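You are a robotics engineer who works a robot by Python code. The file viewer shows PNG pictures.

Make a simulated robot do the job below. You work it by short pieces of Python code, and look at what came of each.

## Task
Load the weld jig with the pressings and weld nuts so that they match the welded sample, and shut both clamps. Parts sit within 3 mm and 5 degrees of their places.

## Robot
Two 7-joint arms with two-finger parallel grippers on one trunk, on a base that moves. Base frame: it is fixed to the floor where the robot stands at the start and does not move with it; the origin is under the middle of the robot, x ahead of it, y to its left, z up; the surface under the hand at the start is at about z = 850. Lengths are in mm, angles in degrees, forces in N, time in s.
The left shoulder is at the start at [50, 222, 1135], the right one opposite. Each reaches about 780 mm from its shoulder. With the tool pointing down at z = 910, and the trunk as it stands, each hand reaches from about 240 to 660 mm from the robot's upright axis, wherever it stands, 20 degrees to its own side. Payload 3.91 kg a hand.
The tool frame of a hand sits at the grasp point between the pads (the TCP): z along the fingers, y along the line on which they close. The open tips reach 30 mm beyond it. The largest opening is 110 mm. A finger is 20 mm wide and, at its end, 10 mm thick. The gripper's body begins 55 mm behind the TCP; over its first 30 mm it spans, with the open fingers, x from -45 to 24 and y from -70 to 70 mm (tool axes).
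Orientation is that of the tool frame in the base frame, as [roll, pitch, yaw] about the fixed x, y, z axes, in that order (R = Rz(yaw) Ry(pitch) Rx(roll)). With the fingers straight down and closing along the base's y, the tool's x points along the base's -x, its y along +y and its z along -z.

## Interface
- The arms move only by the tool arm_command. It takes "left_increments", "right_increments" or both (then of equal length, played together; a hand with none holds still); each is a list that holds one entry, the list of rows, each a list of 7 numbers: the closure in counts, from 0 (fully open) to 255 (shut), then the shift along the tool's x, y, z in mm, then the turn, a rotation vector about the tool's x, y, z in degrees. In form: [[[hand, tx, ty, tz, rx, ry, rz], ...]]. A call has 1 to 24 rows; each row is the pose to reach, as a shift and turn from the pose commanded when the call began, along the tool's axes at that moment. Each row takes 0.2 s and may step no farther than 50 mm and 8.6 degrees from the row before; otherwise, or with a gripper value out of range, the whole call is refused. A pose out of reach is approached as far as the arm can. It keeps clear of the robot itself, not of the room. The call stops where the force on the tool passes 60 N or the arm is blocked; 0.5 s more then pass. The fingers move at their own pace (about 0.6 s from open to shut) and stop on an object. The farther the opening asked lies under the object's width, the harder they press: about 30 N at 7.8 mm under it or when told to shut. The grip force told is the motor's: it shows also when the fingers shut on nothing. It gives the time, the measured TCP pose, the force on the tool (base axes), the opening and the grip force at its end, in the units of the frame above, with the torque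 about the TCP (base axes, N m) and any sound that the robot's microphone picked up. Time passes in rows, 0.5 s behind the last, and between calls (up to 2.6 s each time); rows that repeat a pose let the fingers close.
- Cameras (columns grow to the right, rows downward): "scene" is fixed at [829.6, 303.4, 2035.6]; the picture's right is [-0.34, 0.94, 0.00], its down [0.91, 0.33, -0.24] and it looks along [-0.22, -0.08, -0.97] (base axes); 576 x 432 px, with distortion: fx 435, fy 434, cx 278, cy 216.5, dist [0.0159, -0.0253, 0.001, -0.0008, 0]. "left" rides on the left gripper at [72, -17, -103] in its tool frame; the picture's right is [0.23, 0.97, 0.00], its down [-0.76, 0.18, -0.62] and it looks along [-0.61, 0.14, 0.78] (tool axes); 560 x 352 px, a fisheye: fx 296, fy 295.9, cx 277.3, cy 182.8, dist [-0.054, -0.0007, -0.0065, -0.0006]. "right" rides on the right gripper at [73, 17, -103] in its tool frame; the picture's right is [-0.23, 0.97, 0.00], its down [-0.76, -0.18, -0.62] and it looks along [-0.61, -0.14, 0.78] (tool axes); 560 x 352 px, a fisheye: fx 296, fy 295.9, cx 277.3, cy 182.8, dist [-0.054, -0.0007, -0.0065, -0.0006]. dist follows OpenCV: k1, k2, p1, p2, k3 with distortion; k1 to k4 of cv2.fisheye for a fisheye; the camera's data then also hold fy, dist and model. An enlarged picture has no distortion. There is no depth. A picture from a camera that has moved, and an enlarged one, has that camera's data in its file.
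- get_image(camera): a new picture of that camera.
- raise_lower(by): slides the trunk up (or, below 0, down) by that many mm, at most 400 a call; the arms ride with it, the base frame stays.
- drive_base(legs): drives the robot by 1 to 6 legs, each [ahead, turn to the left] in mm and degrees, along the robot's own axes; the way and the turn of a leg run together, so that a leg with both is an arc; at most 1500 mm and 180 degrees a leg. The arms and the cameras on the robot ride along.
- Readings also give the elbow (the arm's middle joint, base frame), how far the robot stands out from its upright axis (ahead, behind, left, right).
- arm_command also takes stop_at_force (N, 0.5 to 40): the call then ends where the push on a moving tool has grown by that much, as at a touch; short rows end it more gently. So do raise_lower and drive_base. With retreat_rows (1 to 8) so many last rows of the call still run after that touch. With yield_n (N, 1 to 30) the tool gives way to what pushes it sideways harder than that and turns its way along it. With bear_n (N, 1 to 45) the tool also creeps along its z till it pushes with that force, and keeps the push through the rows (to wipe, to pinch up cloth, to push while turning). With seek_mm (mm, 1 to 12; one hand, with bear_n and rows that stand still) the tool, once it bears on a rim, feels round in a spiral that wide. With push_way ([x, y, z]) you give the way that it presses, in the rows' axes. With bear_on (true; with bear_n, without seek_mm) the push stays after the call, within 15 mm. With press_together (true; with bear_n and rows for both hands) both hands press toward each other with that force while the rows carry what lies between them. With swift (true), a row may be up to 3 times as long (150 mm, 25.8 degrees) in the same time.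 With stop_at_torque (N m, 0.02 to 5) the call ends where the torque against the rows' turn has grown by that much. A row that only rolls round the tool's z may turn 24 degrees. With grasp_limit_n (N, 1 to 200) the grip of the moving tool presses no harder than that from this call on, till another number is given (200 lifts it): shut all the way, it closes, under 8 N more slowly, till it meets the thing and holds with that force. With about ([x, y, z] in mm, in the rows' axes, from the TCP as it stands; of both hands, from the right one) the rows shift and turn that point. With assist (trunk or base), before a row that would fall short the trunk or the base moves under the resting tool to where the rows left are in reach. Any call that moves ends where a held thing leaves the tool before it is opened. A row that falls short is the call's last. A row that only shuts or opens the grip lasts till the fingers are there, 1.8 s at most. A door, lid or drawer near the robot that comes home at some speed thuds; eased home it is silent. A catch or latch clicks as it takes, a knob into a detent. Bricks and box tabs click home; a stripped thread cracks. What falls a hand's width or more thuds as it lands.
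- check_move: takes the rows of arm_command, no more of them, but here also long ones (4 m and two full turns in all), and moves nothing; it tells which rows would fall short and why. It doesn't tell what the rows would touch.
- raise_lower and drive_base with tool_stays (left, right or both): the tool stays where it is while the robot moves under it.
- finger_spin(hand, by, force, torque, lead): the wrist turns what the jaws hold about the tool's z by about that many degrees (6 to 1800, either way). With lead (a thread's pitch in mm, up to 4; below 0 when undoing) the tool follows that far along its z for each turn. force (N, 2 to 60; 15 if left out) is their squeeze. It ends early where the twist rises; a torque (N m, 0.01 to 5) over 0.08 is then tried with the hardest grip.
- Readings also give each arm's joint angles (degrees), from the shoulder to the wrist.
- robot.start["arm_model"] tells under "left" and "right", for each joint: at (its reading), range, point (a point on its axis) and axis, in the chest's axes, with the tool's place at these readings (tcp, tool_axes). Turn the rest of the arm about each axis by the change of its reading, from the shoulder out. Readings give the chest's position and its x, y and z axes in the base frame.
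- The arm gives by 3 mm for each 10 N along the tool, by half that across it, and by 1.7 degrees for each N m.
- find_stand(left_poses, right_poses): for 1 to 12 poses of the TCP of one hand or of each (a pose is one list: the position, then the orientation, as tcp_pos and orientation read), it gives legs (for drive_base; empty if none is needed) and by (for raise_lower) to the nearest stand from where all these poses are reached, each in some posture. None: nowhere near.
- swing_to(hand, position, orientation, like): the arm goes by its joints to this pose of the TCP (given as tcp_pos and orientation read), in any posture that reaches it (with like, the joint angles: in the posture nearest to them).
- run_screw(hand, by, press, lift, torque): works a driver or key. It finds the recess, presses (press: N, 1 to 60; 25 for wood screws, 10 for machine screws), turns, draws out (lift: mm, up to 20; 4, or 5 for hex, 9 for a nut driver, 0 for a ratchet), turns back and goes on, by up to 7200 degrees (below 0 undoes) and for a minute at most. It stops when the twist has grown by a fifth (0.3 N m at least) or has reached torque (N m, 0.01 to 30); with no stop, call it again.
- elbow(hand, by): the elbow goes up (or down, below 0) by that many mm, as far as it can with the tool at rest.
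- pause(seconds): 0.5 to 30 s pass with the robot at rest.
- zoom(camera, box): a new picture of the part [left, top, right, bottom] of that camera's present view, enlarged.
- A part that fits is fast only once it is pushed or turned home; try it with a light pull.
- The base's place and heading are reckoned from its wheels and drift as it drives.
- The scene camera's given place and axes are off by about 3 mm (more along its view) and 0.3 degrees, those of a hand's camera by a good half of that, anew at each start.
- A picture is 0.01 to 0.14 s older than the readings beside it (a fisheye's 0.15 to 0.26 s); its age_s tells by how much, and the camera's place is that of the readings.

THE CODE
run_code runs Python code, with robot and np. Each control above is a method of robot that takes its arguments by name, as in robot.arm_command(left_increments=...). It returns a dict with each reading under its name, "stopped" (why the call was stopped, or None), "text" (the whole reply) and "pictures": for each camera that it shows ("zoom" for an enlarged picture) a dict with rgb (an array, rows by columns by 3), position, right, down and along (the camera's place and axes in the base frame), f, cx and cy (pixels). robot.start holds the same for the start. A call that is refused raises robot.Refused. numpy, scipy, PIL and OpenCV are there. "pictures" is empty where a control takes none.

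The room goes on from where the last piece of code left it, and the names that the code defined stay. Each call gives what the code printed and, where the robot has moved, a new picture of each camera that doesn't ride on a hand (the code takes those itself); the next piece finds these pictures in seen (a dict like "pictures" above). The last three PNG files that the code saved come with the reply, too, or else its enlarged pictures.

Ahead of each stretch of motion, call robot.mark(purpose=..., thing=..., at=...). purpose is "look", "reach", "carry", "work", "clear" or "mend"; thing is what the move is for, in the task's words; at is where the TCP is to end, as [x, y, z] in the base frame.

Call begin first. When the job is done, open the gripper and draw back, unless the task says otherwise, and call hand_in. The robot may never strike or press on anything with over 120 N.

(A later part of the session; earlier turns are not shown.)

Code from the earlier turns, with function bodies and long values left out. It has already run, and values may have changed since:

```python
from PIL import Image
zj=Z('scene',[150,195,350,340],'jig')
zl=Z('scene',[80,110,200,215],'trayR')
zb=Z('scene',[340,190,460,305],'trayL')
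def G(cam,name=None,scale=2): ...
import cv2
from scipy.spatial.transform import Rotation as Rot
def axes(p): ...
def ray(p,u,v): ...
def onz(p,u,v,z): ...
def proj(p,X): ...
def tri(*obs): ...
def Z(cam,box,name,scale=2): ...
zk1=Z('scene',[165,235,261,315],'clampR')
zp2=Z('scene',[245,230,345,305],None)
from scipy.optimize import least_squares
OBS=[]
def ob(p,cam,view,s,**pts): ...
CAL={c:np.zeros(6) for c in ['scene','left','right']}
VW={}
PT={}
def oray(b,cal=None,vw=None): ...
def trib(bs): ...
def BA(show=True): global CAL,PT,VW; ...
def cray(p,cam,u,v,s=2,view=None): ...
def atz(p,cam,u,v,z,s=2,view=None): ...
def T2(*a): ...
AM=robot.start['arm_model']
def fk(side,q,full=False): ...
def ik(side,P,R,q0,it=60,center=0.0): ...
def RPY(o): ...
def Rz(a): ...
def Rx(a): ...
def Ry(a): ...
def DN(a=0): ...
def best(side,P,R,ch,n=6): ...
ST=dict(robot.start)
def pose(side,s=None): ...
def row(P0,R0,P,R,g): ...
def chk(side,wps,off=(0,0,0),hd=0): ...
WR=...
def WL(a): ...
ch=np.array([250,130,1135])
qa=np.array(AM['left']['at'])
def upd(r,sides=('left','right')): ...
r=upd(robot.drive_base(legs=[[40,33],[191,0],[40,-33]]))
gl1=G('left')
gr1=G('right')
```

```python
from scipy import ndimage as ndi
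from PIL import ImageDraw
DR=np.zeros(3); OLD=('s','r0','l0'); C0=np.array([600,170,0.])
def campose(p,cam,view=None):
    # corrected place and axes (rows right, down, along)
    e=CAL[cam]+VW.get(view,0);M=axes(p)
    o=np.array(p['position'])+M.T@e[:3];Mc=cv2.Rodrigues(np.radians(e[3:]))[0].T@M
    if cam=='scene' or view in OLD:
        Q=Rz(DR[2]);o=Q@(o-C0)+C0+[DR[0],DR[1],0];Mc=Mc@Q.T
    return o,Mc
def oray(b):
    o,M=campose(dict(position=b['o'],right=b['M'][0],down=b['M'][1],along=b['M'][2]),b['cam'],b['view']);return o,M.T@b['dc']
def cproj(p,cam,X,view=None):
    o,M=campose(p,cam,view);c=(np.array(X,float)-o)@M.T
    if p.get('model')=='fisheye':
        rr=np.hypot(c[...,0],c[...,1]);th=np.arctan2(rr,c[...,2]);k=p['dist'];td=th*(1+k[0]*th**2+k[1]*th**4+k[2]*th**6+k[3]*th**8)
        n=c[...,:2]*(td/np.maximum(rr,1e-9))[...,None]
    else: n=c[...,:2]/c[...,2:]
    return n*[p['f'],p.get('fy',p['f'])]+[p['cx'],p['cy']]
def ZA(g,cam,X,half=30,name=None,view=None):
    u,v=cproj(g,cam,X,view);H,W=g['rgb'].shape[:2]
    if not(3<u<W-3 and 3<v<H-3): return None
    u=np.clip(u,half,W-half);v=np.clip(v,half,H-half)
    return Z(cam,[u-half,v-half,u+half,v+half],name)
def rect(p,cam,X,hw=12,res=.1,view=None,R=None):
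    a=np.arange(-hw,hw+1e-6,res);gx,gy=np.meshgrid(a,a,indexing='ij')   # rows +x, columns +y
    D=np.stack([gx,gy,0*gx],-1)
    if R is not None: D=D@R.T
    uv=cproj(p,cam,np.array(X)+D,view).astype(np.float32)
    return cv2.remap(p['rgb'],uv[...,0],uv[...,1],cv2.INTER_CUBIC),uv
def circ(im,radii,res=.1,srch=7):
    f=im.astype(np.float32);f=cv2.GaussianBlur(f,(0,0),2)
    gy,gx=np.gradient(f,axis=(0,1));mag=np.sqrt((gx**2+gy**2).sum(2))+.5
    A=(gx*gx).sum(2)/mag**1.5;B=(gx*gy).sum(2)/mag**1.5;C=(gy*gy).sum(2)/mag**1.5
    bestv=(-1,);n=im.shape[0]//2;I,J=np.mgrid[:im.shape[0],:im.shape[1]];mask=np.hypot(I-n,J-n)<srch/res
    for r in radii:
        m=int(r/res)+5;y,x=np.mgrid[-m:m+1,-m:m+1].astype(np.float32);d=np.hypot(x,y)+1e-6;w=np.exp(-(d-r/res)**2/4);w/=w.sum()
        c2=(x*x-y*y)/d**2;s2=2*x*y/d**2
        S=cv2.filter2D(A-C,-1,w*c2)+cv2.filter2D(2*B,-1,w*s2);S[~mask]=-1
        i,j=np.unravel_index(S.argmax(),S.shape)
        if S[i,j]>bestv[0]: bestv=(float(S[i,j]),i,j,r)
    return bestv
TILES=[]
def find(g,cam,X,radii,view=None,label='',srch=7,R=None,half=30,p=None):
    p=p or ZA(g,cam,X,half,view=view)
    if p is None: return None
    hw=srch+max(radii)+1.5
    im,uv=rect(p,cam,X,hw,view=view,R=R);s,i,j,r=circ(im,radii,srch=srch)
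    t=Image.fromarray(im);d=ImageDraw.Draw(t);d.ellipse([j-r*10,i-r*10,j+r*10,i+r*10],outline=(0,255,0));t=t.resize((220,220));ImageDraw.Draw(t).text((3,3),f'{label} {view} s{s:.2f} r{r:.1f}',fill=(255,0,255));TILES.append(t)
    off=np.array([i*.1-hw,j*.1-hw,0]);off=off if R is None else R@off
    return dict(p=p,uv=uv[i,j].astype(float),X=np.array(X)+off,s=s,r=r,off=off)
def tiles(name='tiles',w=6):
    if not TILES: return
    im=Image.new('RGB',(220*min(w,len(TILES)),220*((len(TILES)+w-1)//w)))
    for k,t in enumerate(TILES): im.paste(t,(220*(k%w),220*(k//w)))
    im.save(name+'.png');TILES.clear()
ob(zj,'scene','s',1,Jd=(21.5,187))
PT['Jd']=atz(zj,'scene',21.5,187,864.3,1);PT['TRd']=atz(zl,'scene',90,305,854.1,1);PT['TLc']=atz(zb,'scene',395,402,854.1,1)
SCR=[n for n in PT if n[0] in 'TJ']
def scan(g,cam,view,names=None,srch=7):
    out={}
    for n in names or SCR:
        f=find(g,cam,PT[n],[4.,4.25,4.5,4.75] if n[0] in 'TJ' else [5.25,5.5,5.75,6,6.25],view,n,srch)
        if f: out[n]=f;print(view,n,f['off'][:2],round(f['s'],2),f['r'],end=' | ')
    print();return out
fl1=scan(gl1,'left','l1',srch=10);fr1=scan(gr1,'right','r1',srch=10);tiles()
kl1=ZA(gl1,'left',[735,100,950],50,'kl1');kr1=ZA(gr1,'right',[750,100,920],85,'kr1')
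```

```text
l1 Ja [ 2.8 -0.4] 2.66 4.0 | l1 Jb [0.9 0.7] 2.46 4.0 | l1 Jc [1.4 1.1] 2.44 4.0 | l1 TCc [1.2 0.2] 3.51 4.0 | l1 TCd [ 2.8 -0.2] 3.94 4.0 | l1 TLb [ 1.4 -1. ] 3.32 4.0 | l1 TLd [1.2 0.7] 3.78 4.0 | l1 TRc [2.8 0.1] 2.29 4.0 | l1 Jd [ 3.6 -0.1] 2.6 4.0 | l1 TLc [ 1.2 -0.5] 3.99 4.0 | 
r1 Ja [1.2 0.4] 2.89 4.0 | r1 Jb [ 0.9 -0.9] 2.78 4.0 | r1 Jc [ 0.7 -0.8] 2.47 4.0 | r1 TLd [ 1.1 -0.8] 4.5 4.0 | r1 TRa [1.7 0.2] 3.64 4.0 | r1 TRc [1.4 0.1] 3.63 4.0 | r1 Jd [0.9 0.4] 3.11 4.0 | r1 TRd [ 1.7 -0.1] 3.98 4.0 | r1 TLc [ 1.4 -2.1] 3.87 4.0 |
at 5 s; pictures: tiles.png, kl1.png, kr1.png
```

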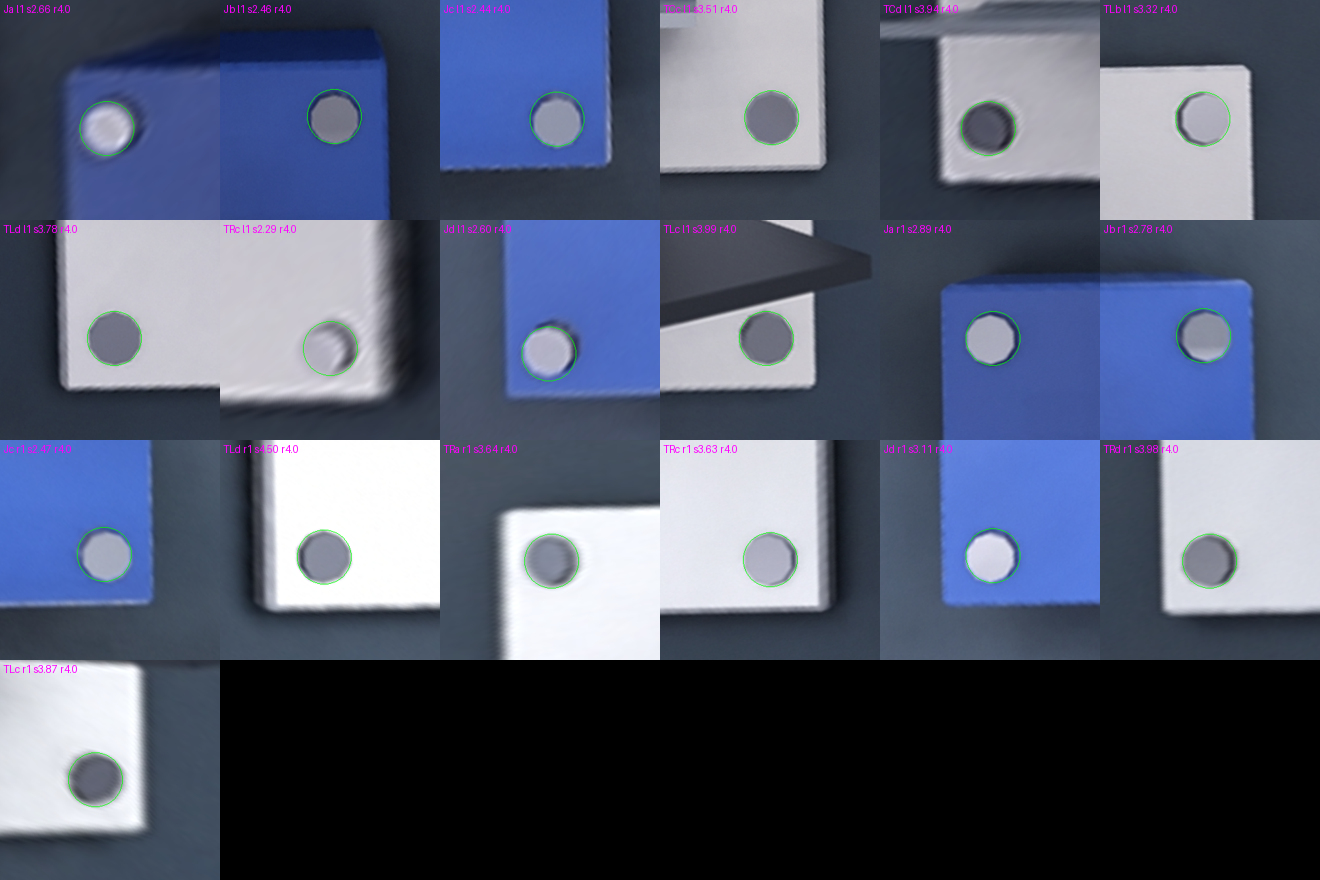

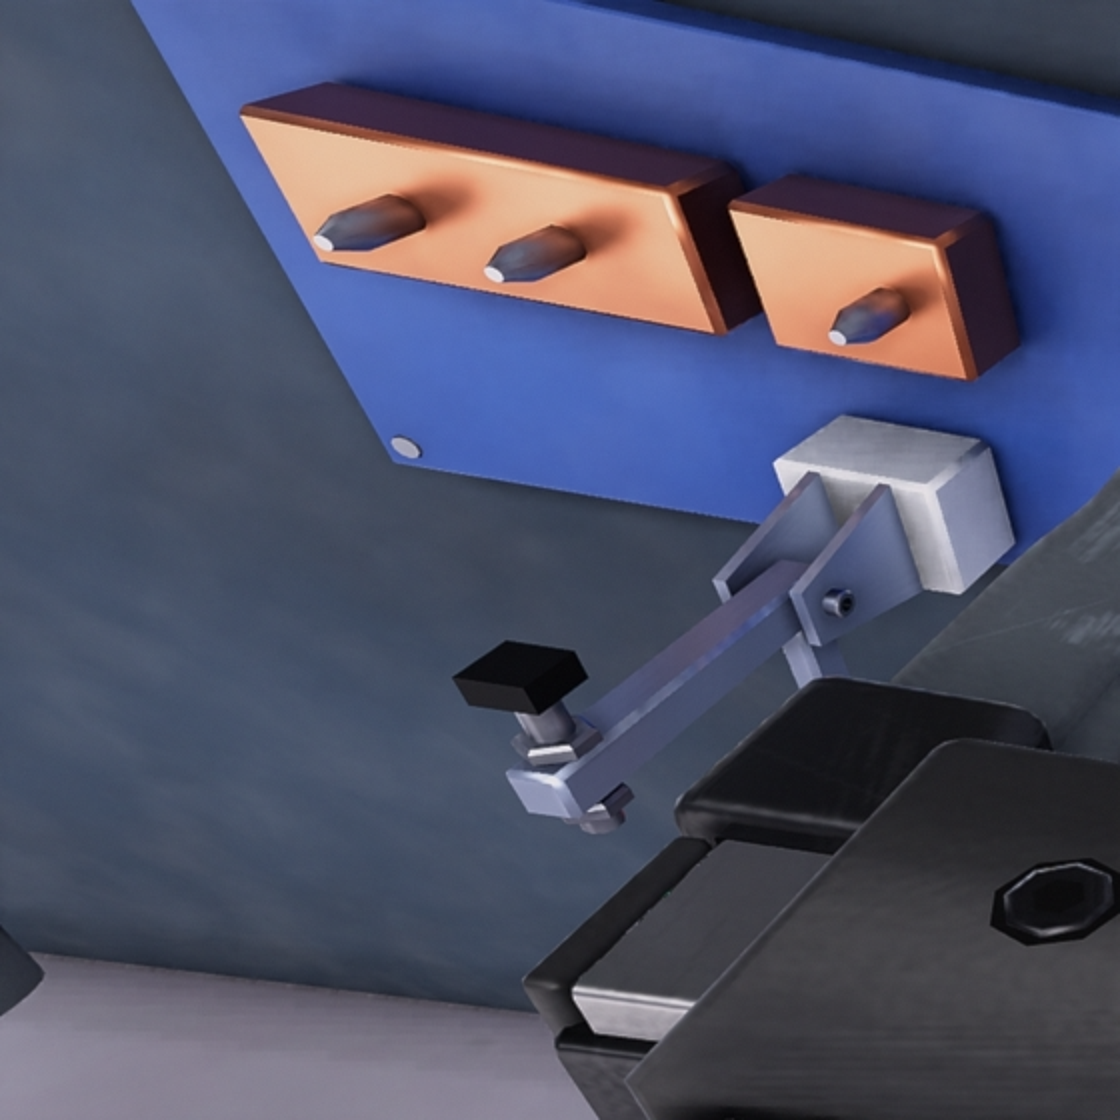

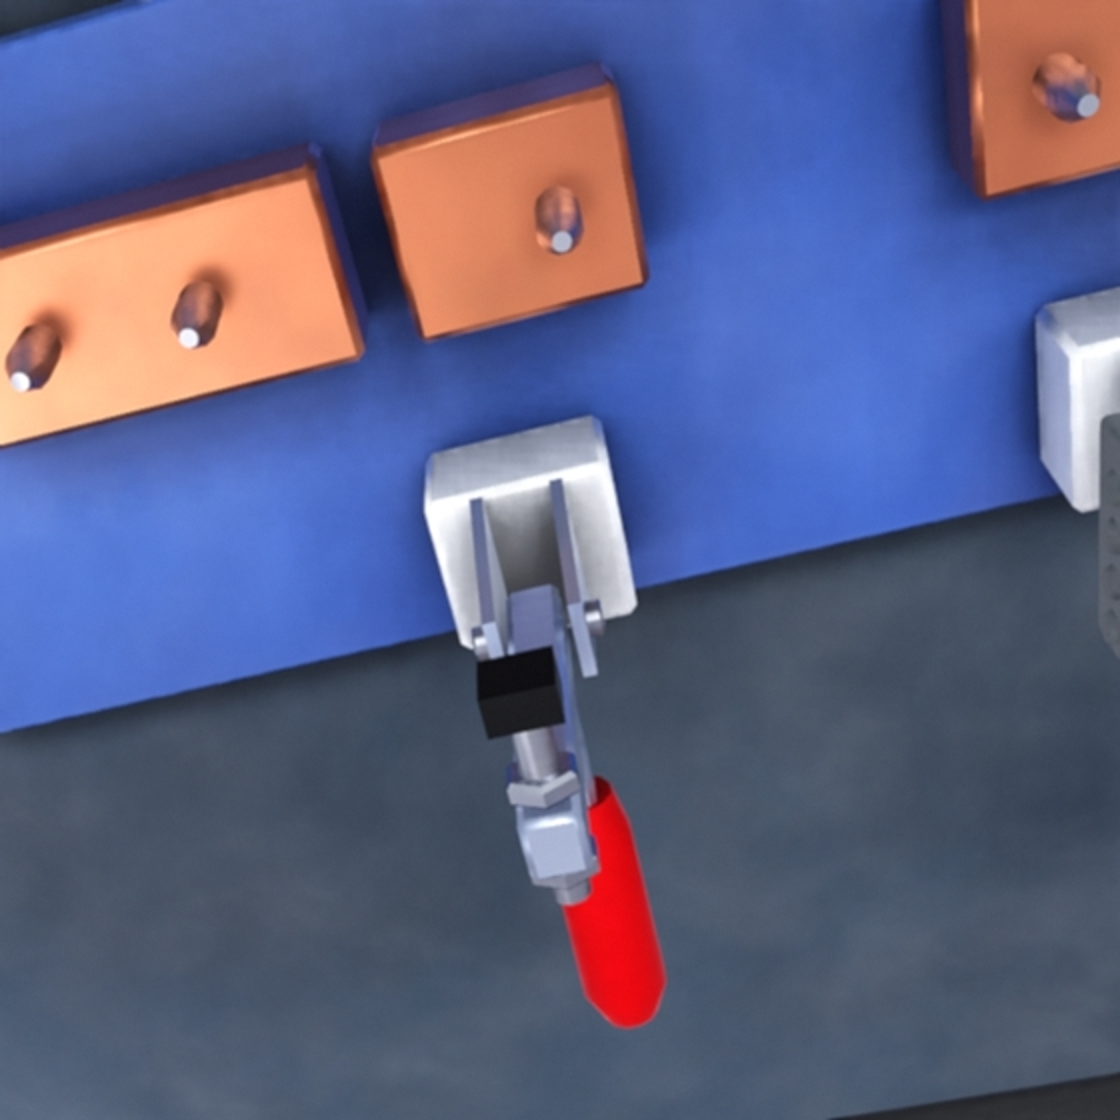

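```python
def addf(fs,cam,view,skip=()):
    for n,f in fs.items():
        if n not in skip: ob(f['p'],cam,view,1,**{n:tuple(f['uv'])})
def scan(g,cam,view,names=None,srch=5,minS=1.5):
    out={}
    for n in names or SCR:
        f=find(g,cam,PT[n],[3.6,3.8,4.] if n[0] in 'TJ' else [1.7,1.85,2,2.15] if n[0]=='p' else [5.25,5.5,5.75,6,6.25],view,n,srch if n[0]!='p' else min(srch,3.5))
        if f and f['s']>minS: out[n]=f;print(view,n,f['off'][:2],round(f['s'],2),f['r'],end=' | ')
        elif f: TILES.pop()
    print();return out
def BA(show=True):
    global CAL,VW,DR
    names=sorted({b['n'] for b in OBS if len({c['view'] for c in OBS if c['n']==b['n']})>1})
    views=sorted({b['view'] for b in OBS if b['view']!='s'})
    cams=['scene','left','right']
    bs=[b for b in OBS if b['n'] in names]
    O=np.array([b['o'] for b in bs]);M=np.array([b['M'] for b in bs]);D=np.array([b['dc'] for b in bs]);old=np.array([b['view'] in OLD for b in bs])
    ci=np.array([cams.index(b['cam']) for b in bs]);vi=np.array([views.index(b['view']) if b['view']!='s' else -1 for b in bs]);ni=np.array([names.index(b['n']) for b in bs])
    X0=np.array([trib([b for b in bs if b['n']==n]) for n in names])
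    x0=np.r_[DR,np.concatenate([CAL[c] for c in cams]),np.concatenate([VW.get(v,np.zeros(6)) for v in views]),X0.ravel()]
    sg=np.array([[3,3,5,.3,.3,.3],[1.5,1.5,2,.17,.17,.17],[1.5,1.5,2,.17,.17,.17]])
    def un(x): return x[:3],x[3:21].reshape(3,6),x[21:21+6*len(views)].reshape(-1,6),x[21+6*len(views):].reshape(-1,3)
    def res(x,only=False):
        dr,c,v,X=un(x); e=c[ci]+np.vstack([v,np.zeros(6)])[vi]
        Y=X[ni].copy();Y[old]=(Y[old]-C0-[dr[0],dr[1],0])@Rz(dr[2])+C0
        q=np.einsum('nij,nj->ni',M,Y-O)-e[:,:3]
        d=D+np.cross(np.radians(e[:,3:]),D)
        r=np.cross(q,d)
        if only: return r
        P=dict(zip(names,X)); ex=[]
        for grp in 'TJpc':
            z=np.array([P[n][2] for n in names if n[0]==grp and len(n)<=3])
            if len(z): ex+=list((z-z.mean())/.15)
        return np.r_[(r/np.where(old,.3,.15)[:,None]).ravel(),(c/sg).ravel(),(v/np.array([.6,.6,.6,.08,.08,.08])).ravel(),dr/[5,5,.5],ex]
    s=least_squares(res,x0,loss='soft_l1',f_scale=2,max_nfev=40)
    DR,c,v,X=un(s.x); CAL=dict(zip(cams,c));VW=dict(zip(views,v));PT.update(dict(zip(names,X)))
    r=np.linalg.norm(res(s.x,True),axis=1)
    print('rms',r.mean().round(2),[(b['n'],b['view'],round(float(x),1)) for b,x in zip(bs,r) if x>.8],'drift',DR.round(2).tolist())
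    for k in cams: print(k,np.round(CAL[k],2).tolist())
    for k in views[-40:]:
        if show is True or k in (show or []): print(k,np.round(VW[k],2).tolist())
    for n in names:
        if show is True or n in (show or []): print(n,PT[n],end='; ')
    print()
PT['p4']=atz(zp2,'scene',266,278,911)
PINS=['p%d'%i for i in range(1,7)]
fl1=scan(gl1,'left','l1',SCR+PINS+['LH1','LH2','LH3']);fr1=scan(gr1,'right','r1',SCR+PINS+['h2'])
gs1=seen['scene']
fs1=scan(gs1,'scene','s',SCR+PINS+['LH1','LH2','LH3','c4','c5','c6'])
tiles(w=8)
```

```text
l1 Ja [ 2.8 -0.4] 3.38 3.6 | l1 Jb [1.4 0.7] 3.38 3.6 | l1 Jc [2.  1.1] 3.25 3.6 | l1 TCc [1.2 0.2] 3.91 3.8 | l1 TCd [ 2.7 -0.3] 3.92 4.0 | l1 TLb [ 1.3 -1.1] 3.25 4.0 | l1 TLd [1.3 0.7] 4.04 3.8 | l1 TRc [2.8 0. ] 2.31 4.0 | l1 Jd [ 3.2 -0.4] 3.67 3.6 | l1 TLc [ 1.2 -0.6] 4.16 4.0 | l1 p1 [3.3 0.2] 3.66 1.85 | l1 p2 [ 3.1 -0.2] 3.99 2 | l1 p3 [2.8 0.2] 4.15 2 | l1 p5 [2.8 0.9] 3.08 2 | l1 p6 [2.2 0.9] 2.75 2 | l1 LH1 [ 1.6 -0.1] 2.43 5.5 | l1 LH2 [1.7 0.5] 2.05 5.5 | l1 LH3 [1.6 0.5] 1.85 5.5 | 
r1 Ja [1.5 0. ] 4.26 3.6 | r1 Jb [ 1.  -0.5] 3.25 3.6 | r1 Jc [ 1.  -0.4] 3.39 3.6 | r1 TLd [ 1.1 -0.9] 4.75 3.8 | r1 TRa [1.6 0.3] 3.65 3.8 | r1 TRc [1.4 0.1] 3.52 4.0 | r1 Jd [1.2 0. ] 4.31 3.6 | r1 TRd [1.7 0. ] 4.12 3.8 | r1 TLc [ 1.4 -2.2] 3.87 3.8 | r1 p1 [1.8 0.5] 4.46 2 | r1 p2 [1.4 0. ] 4.95 2 | r1 p3 [1.6 0.2] 4.47 2 | r1 p4 [1.6 0.3] 3.99 2 | r1 p5 [1.8 0.2] 3.73 2 | r1 p6 [1.4 0.2] 3.54 2 | r1 h2 [1.8 0.2] 3.61 5.25 | 
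s Ja [-0.2 -0.1] 2.75 3.6 | s Jb [-0.1 -0.1] 5.26 3.6 | s Jc [ 0.2 -0.1] 4.73 3.6 | s TCc [-0.3  0. ] 3.75 3.6 | s TLb [ 0.3 -0.1] 2.86 4.0 | s TLd [0.2 0. ] 3.82 4.0 | s TRc [ 0.1 -0.1] 5.03 3.8 | s Jd [-0.3 -0.2] 3.59 3.6 | s TRd [0.3 0.1] 5.18 3.8 | s TLc [ 0.8 -0.3] 3.32 4.0 | s p1 [0.2 0.3] 3.93 2 | s p2 [ 0. -0.] 3.35 1.85 | s p3 [ 0.2 -0.2] 3.86 1.85 | s p4 [0.2 0.2] 5.52 2 | s p5 [ 0.5 -0. ] 5.75 2 | s p6 [ 0.2 -0. ] 4.52 2 | s LH1 [ 0.1 -0. ] 2.96 5.5 | s LH2 [0.1 0.1] 3.08 5.5 | s LH3 [-0.1 -0. ] 2.99 5.5 | s c4 [-0.  -0.1] 6.31 5.5 | s c5 [ 0.1 -0.1] 6.58 5.5 | s c6 [-0.  -0.2] 6.61 5.5 |
at 5 s; pictures: tiles.png
```

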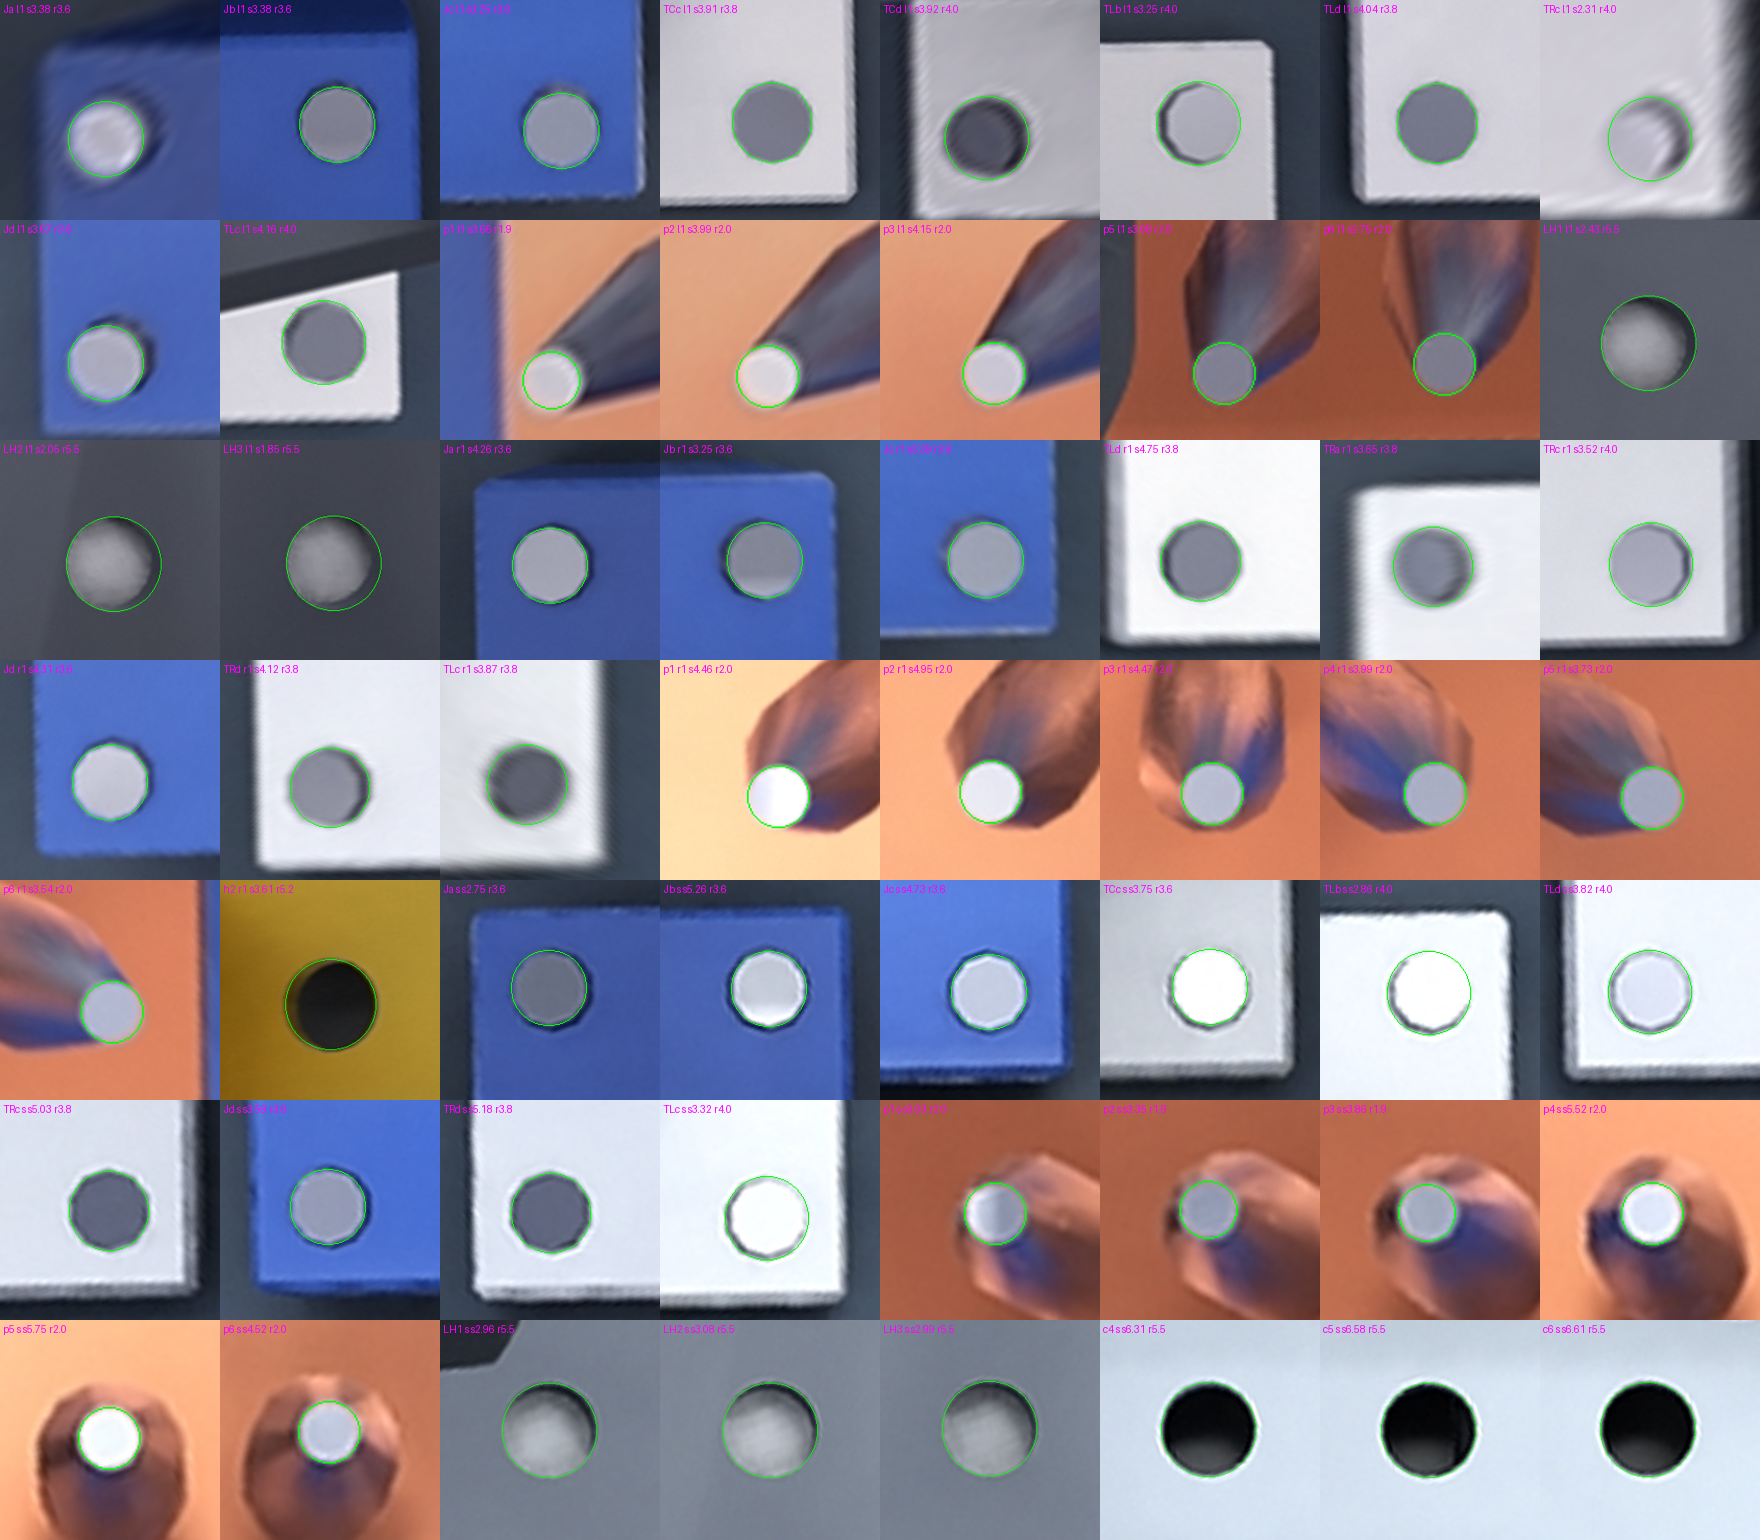

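```python
OBS[:]=[b for b in OBS if not(b['view']=='s' and b['n'] in fs1) and not (b['view']=='r0' and b['n']=='RH1')]
addf(fl1,'left','l1');addf(fr1,'right','r1');addf(fs1,'scene','s')
BA()
print('pivot',T2((kl1,'left',845,604,2,'l1'),(kr1,'right',601,616,2,'r1'),(zk1,'scene',620,342)))
print('arm top',T2((kl1,'left',538,795,2,'l1'),(kr1,'right',555,852,2,'r1'),(zk1,'scene',503,274)))
print('pad corners',T2((kl1,'left',453,678,2,'l1'),(kr1,'right',479,700,2,'r1')),T2((kl1,'left',520,686,2,'l1'),(kr1,'right',558,685,2,'r1')))
print('handle end',T2((kr1,'right',632,1022,2,'r1'),(zk1,'scene',382,795)),'start',T2((kr1,'right',583,782,2,'r1'),(zk1,'scene',491,504)))
bl1=ZA(gl1,'left',[560,560,865],75,'bl1',view='l1');nl1=ZA(gl1,'left',[583,471,861],25,'nl1',view='l1')
nr1=ZA(gr1,'right',[591,-225,868],35,'nr1',view='r1')
```

```text
rms 0.17 [('TCc', 'r0', 1.0), ('p5', 'r0', 0.8)] drift [0.95, 0.66, 0.04]
scene [0.32, -0.61, -0.68, 0.12, 0.29, 0.14]
left [-0.68, -0.5, -0.28, 0.05, 0.06, -0.04]
right [0.85, 0.29, 0.2, -0.03, -0.03, 0.05]
l0 [-0.02, -0.08, 0.29, -0.01, -0.0, -0.06]
l1 [-0.08, 0.0, -0.32, 0.02, 0.01, 0.05]
r0 [-0.01, -0.26, 0.2, -0.04, -0.04, -0.0]
r1 [0.15, 0.31, -0.18, 0.03, 0.03, 0.01]
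Ja [629.1 -59.8 863.9]; Jb [620.9 404.1 863.9]; Jc [764.9 406.7 863.9]; Jd [773.  -57.3 864. ]; LH1 [453.6 532.  855.2]; LH2 [519.8 531.6 855. ]; LH3 [579.9 531.  855. ]; LHa [438.  509.3 855.2]; LHb [438.4 554.9 855.7]; RH1 [448.9 618.8 864.1]; RH2 [529.2 620.  865.1]; RH3 [567.6 620.2 865.9]; RHa [433.6 596.7 871.4]; RHb [433.  640.1 855.3]; TCa [443.9 -52.6 853.5]; TCb [436.2 390.7 853.5]; TCc [520.1 392.3 853.6]; TCd [527.8 -51.1 853.5]; TLa [425.3 446.1 853.5]; TLb [421.4 660.1 853.4]; TLc [625.2 664.  853.4]; TLd [629.  450.1 853.4]; TRa [ 438.9 -322.5  853.4]; TRb [ 435.2 -108.9  853.5]; TRc [ 638.8 -105.3  853.4]; TRd [ 642.6 -318.9  853.5]; c1 [481.   -7.  865.1]; c2 [479.7  52.6 865.1]; c3 [478.5 119.  865.1]; c4 [476.9 222.7 865.1]; c5 [475.5 302.7 865.1]; c6 [474.8 340.6 865.1]; h2 [ 496.5 -157.8  865.4]; ha [ 477.1 -297.3  865.4]; hb [ 474.3 -122.1  864.9]; hc [ 497.2 -209.8  899.8]; hd [ 520.9 -296.7  865.5]; he [ 517.6 -121.4  865.1]; n3 [ 593.2 -188.2  868.9]; n4 [583.2 471.3 861. ]; p1 [675.    2.8 910.8]; p2 [674.4  40.9 910.9]; p3 [672.9 120.8 910.8]; p4 [671.1 224.9 910.8]; p5 [669.9 291.  910.8]; p6 [668.9 350.9 910.9]; 
pivot (array([747.7, 114.8, 929.4]), [0.1, 0.4, 0.4])
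arm top (array([ 748.5,   99.8, 1013.4]), [0.6, 0.3, 0.4])
pad corners (array([ 715.9,   92.9, 1011. ]), [0.2, 0.2]) (array([ 715.3,  106.7, 1011.4]), [0.4, 0.4])
handle end (array([862.6, 102.6, 934.4]), [0.7, 0.7]) start (array([792.5, 101.3, 925.7]), [1.1, 1.1])
at 5 s; pictures: bl1.png, nl1.png, nr1.png
```

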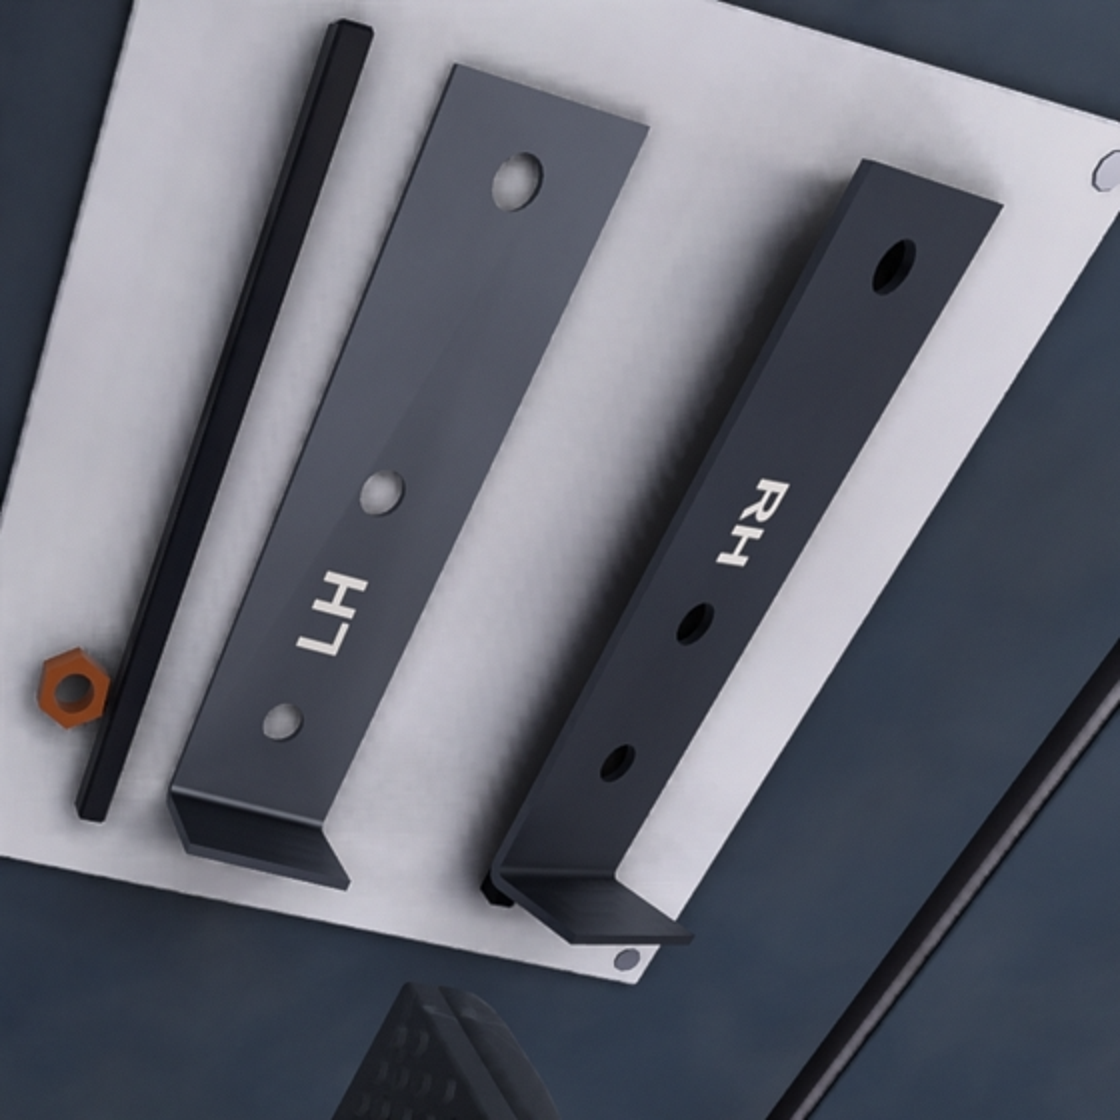

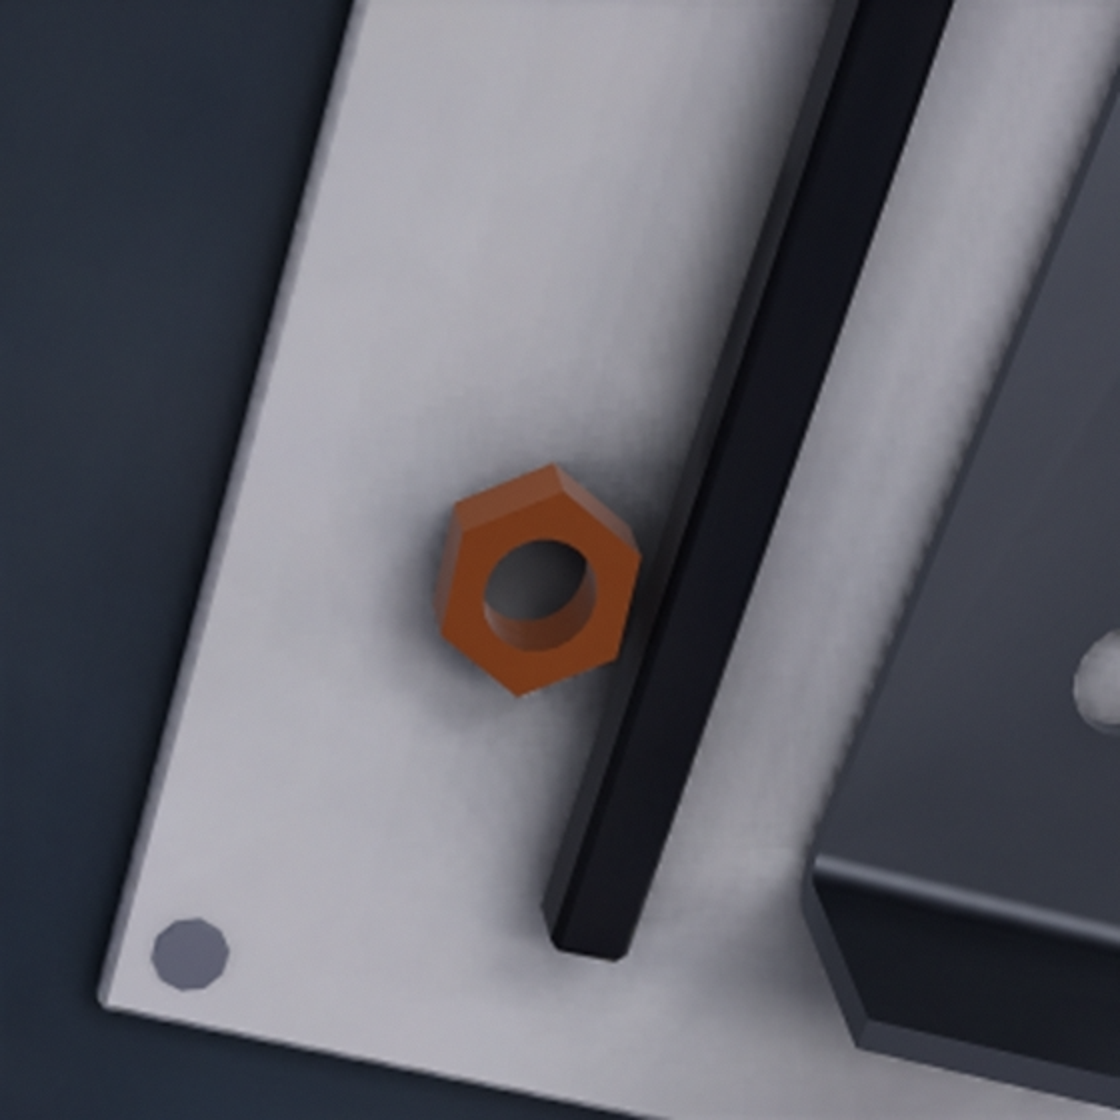

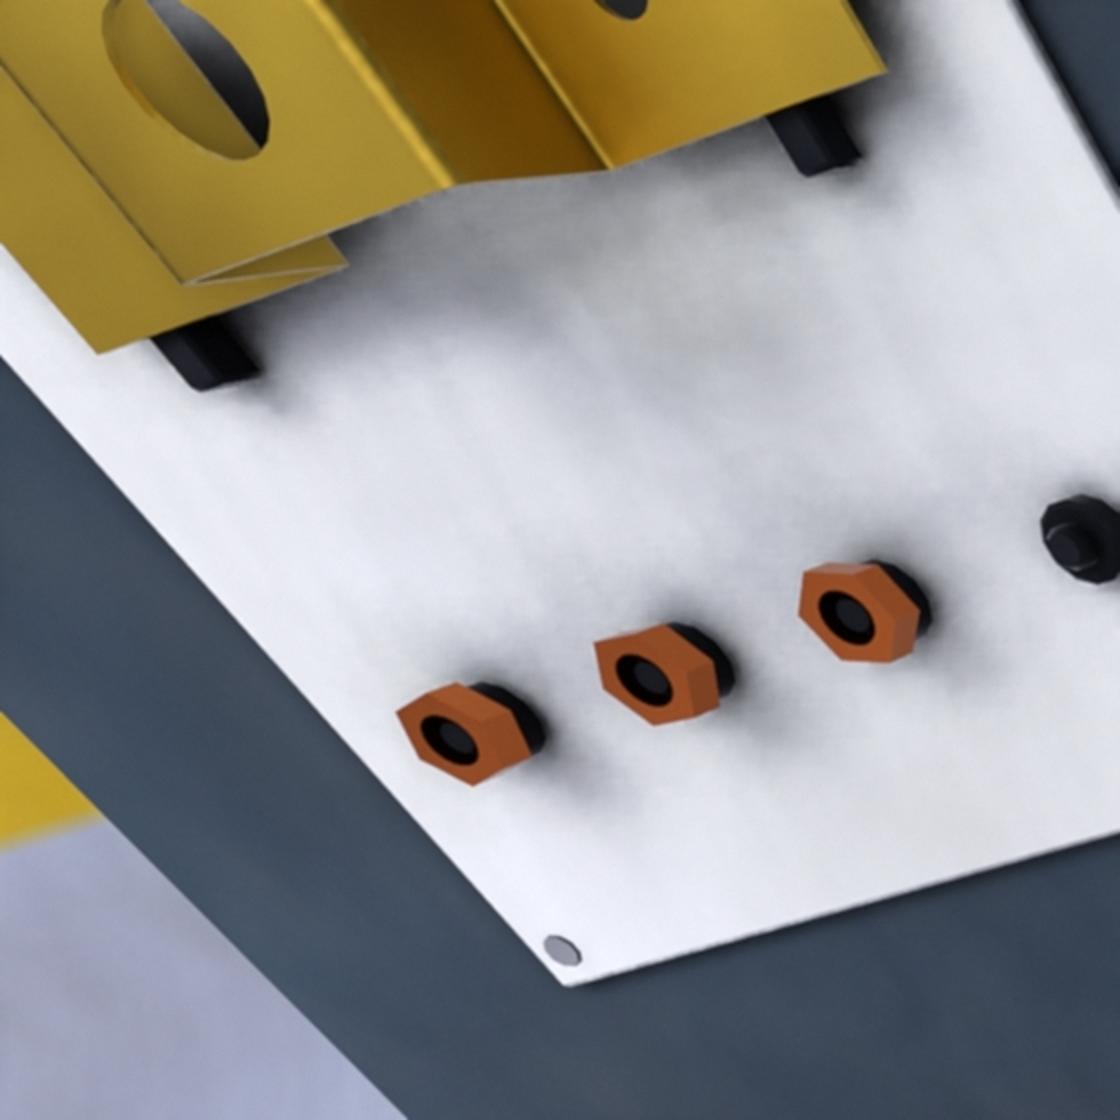

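```python
from scipy.spatial.transform import Slerp
def cnt(w): return int(np.clip(round(255*(1-w/110)),0,255))
GR={'left':0,'right':0}
def plan(side,wps,g=None,v=45,w=8.3,rad=40,start=None,gspan=(0,.6)):
    P0,R0=start or pose(side);Ps=[P0]+[np.array(p,float) for p,_ in wps];Rs=[R0]+[r for _,r in wps]
    L=np.array([np.linalg.norm(Ps[i+1]-Ps[i]) for i in range(len(wps))]);sl=Slerp(range(len(Ps)),Rot.from_matrix(Rs))
    ts=np.linspace(0,len(wps),200*len(wps)+1);PP=np.array([np.interp(ts,range(len(Ps)),[p[k] for p in Ps]) for k in range(3)]).T
    for i in range(1,len(wps)):
        if L[i-1]<1 or L[i]<1: continue
        rr=rad[i-1] if np.ndim(rad) else rad
        a=min(.5,rr/L[i-1]);b=min(.5,rr/L[i]);A=Ps[i]+(Ps[i-1]-Ps[i])*a;B=Ps[i]+(Ps[i+1]-Ps[i])*b
        m=(ts>i-a)&(ts<i+b);s=((ts[m]-(i-a))/(a+b))[:,None];PP[m]=(1-s)**2*A+2*s*(1-s)*Ps[i]+s*s*B
    RR=sl(ts);dp=np.linalg.norm(np.diff(PP,axis=0),axis=1);da=np.degrees((RR[:-1].inv()*RR[1:]).magnitude())
    S=np.cumsum(dp)-dp/2;vv=np.minimum(v,np.minimum(np.sqrt(60+36*S),np.sqrt(25+24*(dp.sum()-S))))
    c=np.r_[0,np.cumsum(np.maximum(dp/vv,da/w)+1e-9)];n=max(1,int(np.ceil(c[-1])));out=[]
    g0=GR[side];g=g0 if g is None else g
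    for k in range(1,n+1):
        t=min(np.interp(c[-1]*k/n,c,ts),len(wps));f=np.clip((k/n-gspan[0])/(gspan[1]-gspan[0]),0,1)
        out.append((np.array([np.interp(t,ts,PP[:,j]) for j in range(3)]),sl(t).as_matrix(),round(g0+(g-g0)*f)))
    return (P0,R0),out
CMD={}
def run(plans,**kw):
    n=max(len(o) for _,o in plans.values());k=int(np.ceil(n/24));m=int(np.ceil(n/k));base={s:plans[s][0] for s in plans}
    full={s:plans[s][1]+[plans[s][1][-1]]*(n-len(plans[s][1])) for s in plans}
    for a in range(0,n,m):
        args={s+'_increments':[[row(*base[s],*x) for x in full[s][a:a+m]]] for s in plans}
        r=upd(robot.arm_command(**args,**kw),list(plans))
        for s in plans: x=full[s][a:a+m][-1];base[s]=x[:2];GR[s]=x[2];CMD[s]=x[:2]
        if r['stopped']:
            for s in plans: CMD[s]=pose(s)
            break
    return r
def go(side,wps,g=None,v=45,w=8.3,rad=40,start=None,gspan=(0,.6),**kw):
    pl=plan(side,wps,g,v,w,rad,start,gspan);print('rows',len(pl[1]));return run({side:pl},**kw)
def grip(side,g,**kw):
    r=upd(robot.arm_command(**{side+'_increments':[[[g,0,0,0,0,0,0]]]},**kw),[side]);GR[side]=g;return r
CH=(PT['c3']+PT['c4'])/2;JC=(PT['p3']+PT['p4'])/2;print(CH,JC)
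W=[([478,171,980],DN(-89)),([478,171,887],DN(-89)),([478,171,930],DN(-89)),([530,171,1060],DN(-104)),([600,171,1075],DN(-179)),([660,172,1070],DN(-262)),([672,173,1020],DN(-269)),([672,173,913],DN(-269)),([672,173,1050],DN(-269)),([560,0,1050],DN(-200)),([497,-210,980],DN(-179)),([497,-210,910],DN(-179))]
print(chk('right',W))
q=ST['right_joint angles'];ch=np.array(ST['chest position'])
for P,R in W:
    q,e=ik('right',np.array(P)-ch,R,q,100);print(q.round(),round(e,1))
```

```text
[477.7 170.8 865.1] [672.  172.9 910.8]
right hand would fall short: row 6, 7, 8, 9, 10, 11 (row 6: joint 7 at its end (1 is at the shoulder); short by 5.0 mm and 27.0 degrees; another posture of the arm reaches the last pose; with assist the robot looks for a place from which the rows are in reach)
[104.   4. -93. 119. -78.  82.  23.] 0.0
[  96.    1. -106.  118.  -92.   74.   26.] 0.0
[ 100.    3. -100.  119.  -86.   77.   25.] 0.0
[111.   7. -86. 107. -68.  90.  24.] 0.0
[118.   7. -96.  93. -62.  86.  83.] 0.0
[ 123.    2. -110.   79.  -53.   81.  150.] 0.0
[ 119.    0. -114.   79.  -56.   75.  157.] 0.0
[ 109.   -2. -122.   81.  -63.   64.  160.] 0.0
[ 122.    1. -112.   77.  -54.   79.  156.] 0.0
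[ 126.   41. -106.  124.  -63.   82.   98.] 0.0
[ 126.   96. -115.  139.  -84.  100.   44.] 0.0
[ 118.   97. -125.  139.  -98.   87.   43.] 0.0
at 5 s; pictures: scene
```

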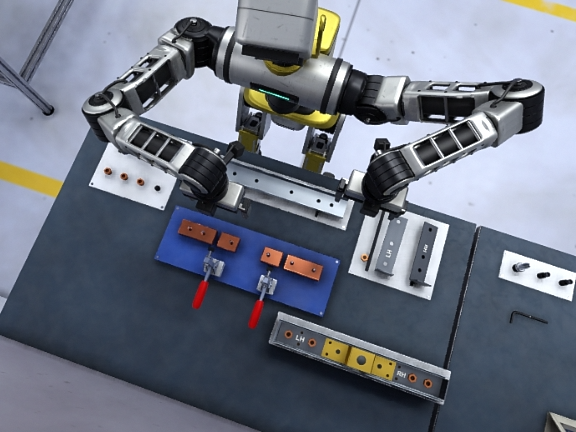

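```python
Rg=DN(91)@Ry(8);Pg=np.array([CH[0],CH[1],873])-Rg@[0,0,17]
Rp=Rz(-180)@Rg;Pp=np.array([JC[0],JC[1],899])-Rp@[0,0,17]
W=[(Pg+[0,0,90],Rg),(Pg,Rg),(Pg+[0,0,40],Rg),([540,171,1060],Rz(-15)@Rg),([610,171,1075],Rz(-90)@Rg),([665,172,1070],Rz(-175)@Rg),(Pp+[0,0,100],Rp),(Pp,Rp)]
t=chk('right',W);print(Pg,t)
if 'every row' in t:
    robot.mark(purpose='reach',thing='channel pressing',at=Pg.tolist())
    r=go('right',W[:2],g=cnt(84))
    gr2=G('right')
```

```text
[477.6 173.2 889.8] every row is in reach
rows 16
t 8.4 stopped: None base [239.0, 124.7, 0.3] chest [237.3, 124.5, 1134.5] {"right joints allow a turn about the tool's z of": [320.0, -10.0]}
  right [477.7, 172.8, 889.1] [-179.8, -8.1, -89.0] F [-0.1, -0.2, 0.0] T [0.0, -0.03, 0.0] w 83.0 g 0.0 q [91.6, -3.4, -102.5, 112.8, -90.1, 85.1, -155.1]
right {'position': array([ 461.2,  114.7, 1001.9]), 'right': array([-1. ,  0.2, -0. ]), 'down': array([0.2, 0.8, 0.5]), 'along': array([ 0.1,  0.5, -0.9]), 'f': 296.0, 'cx': 277.3, 'cy': 182.8, 'fy': 295.9, 'dist': array([-0.1, -0. , -0. , -0. ]), 'model': 'fisheye', 'age_s': 0.256}
at 8 s; pictures: scene, right.png
```

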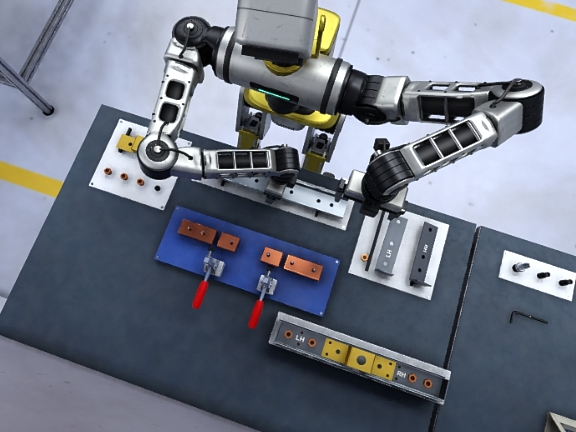

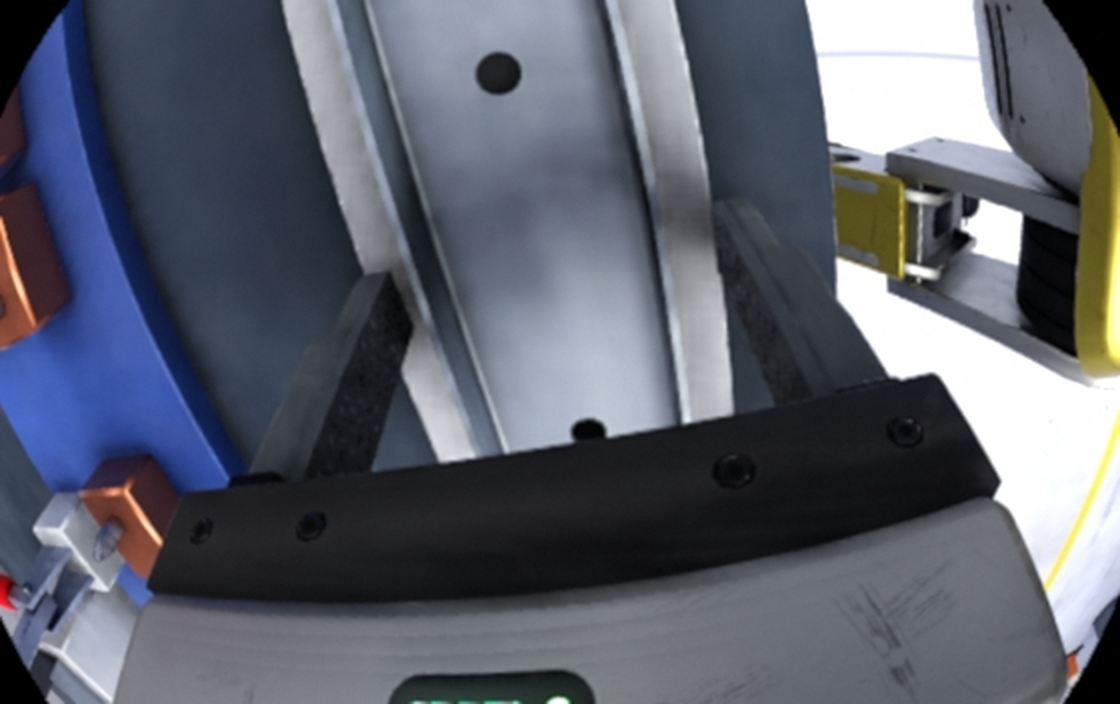

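```python
fr2=scan(gr2,'right','r2',['c3','c4'])
r=grip('right',255)
gr2b=G('right');fr2b=scan(gr2b,'right','r2b',['c3','c4'])
fs2=scan(gs1,'scene','s',['c1','c2','c5','c6'])
tiles()
```

```text
r2 c3 [-0.1 -2.8] 5.02 5.25 | r2 c4 [-0.  -4.8] 4.01 5.25 | 
t 9.4 stopped: None base [239.0, 124.7, 0.3] chest [237.3, 124.5, 1134.5] {'left_mean force': [0.04, 0.02, -0.13], 'right_mean force': [0.11, -0.04, 0.41], "right joints allow a turn about the tool's z of": [320.0, -10.0]}
  right [477.9, 172.9, 889.2] [-179.7, -8.1, -89.0] F [-0.1, 0.3, -0.2] T [-0.02, -0.01, -0.01] w 58.0 g 30.0 q [91.6, -3.4, -102.5, 112.8, -90.1, 85.1, -155.0]
right {'position': array([ 461.2,  114.8, 1002. ]), 'right': array([-1. ,  0.2, -0. ]), 'down': array([0.2, 0.8, 0.5]), 'along': array([ 0.1,  0.5, -0.9]), 'f': 296.0, 'cx': 277.3, 'cy': 182.8, 'fy': 295.9, 'dist': array([-0.1, -0. , -0. , -0. ]), 'model': 'fisheye', 'age_s': 0.252}
r2b c3 [-0.5 -2.9] 5.34 5.5 | r2b c4 [-0.6 -2.2] 3.31 5.25 | 
s c5 [-0.9 -0. ] 6.45 5.5 | s c6 [-0.9 -0. ] 6.59 5.5 |
at 9 s; pictures: scene, right.png, tiles.png
```

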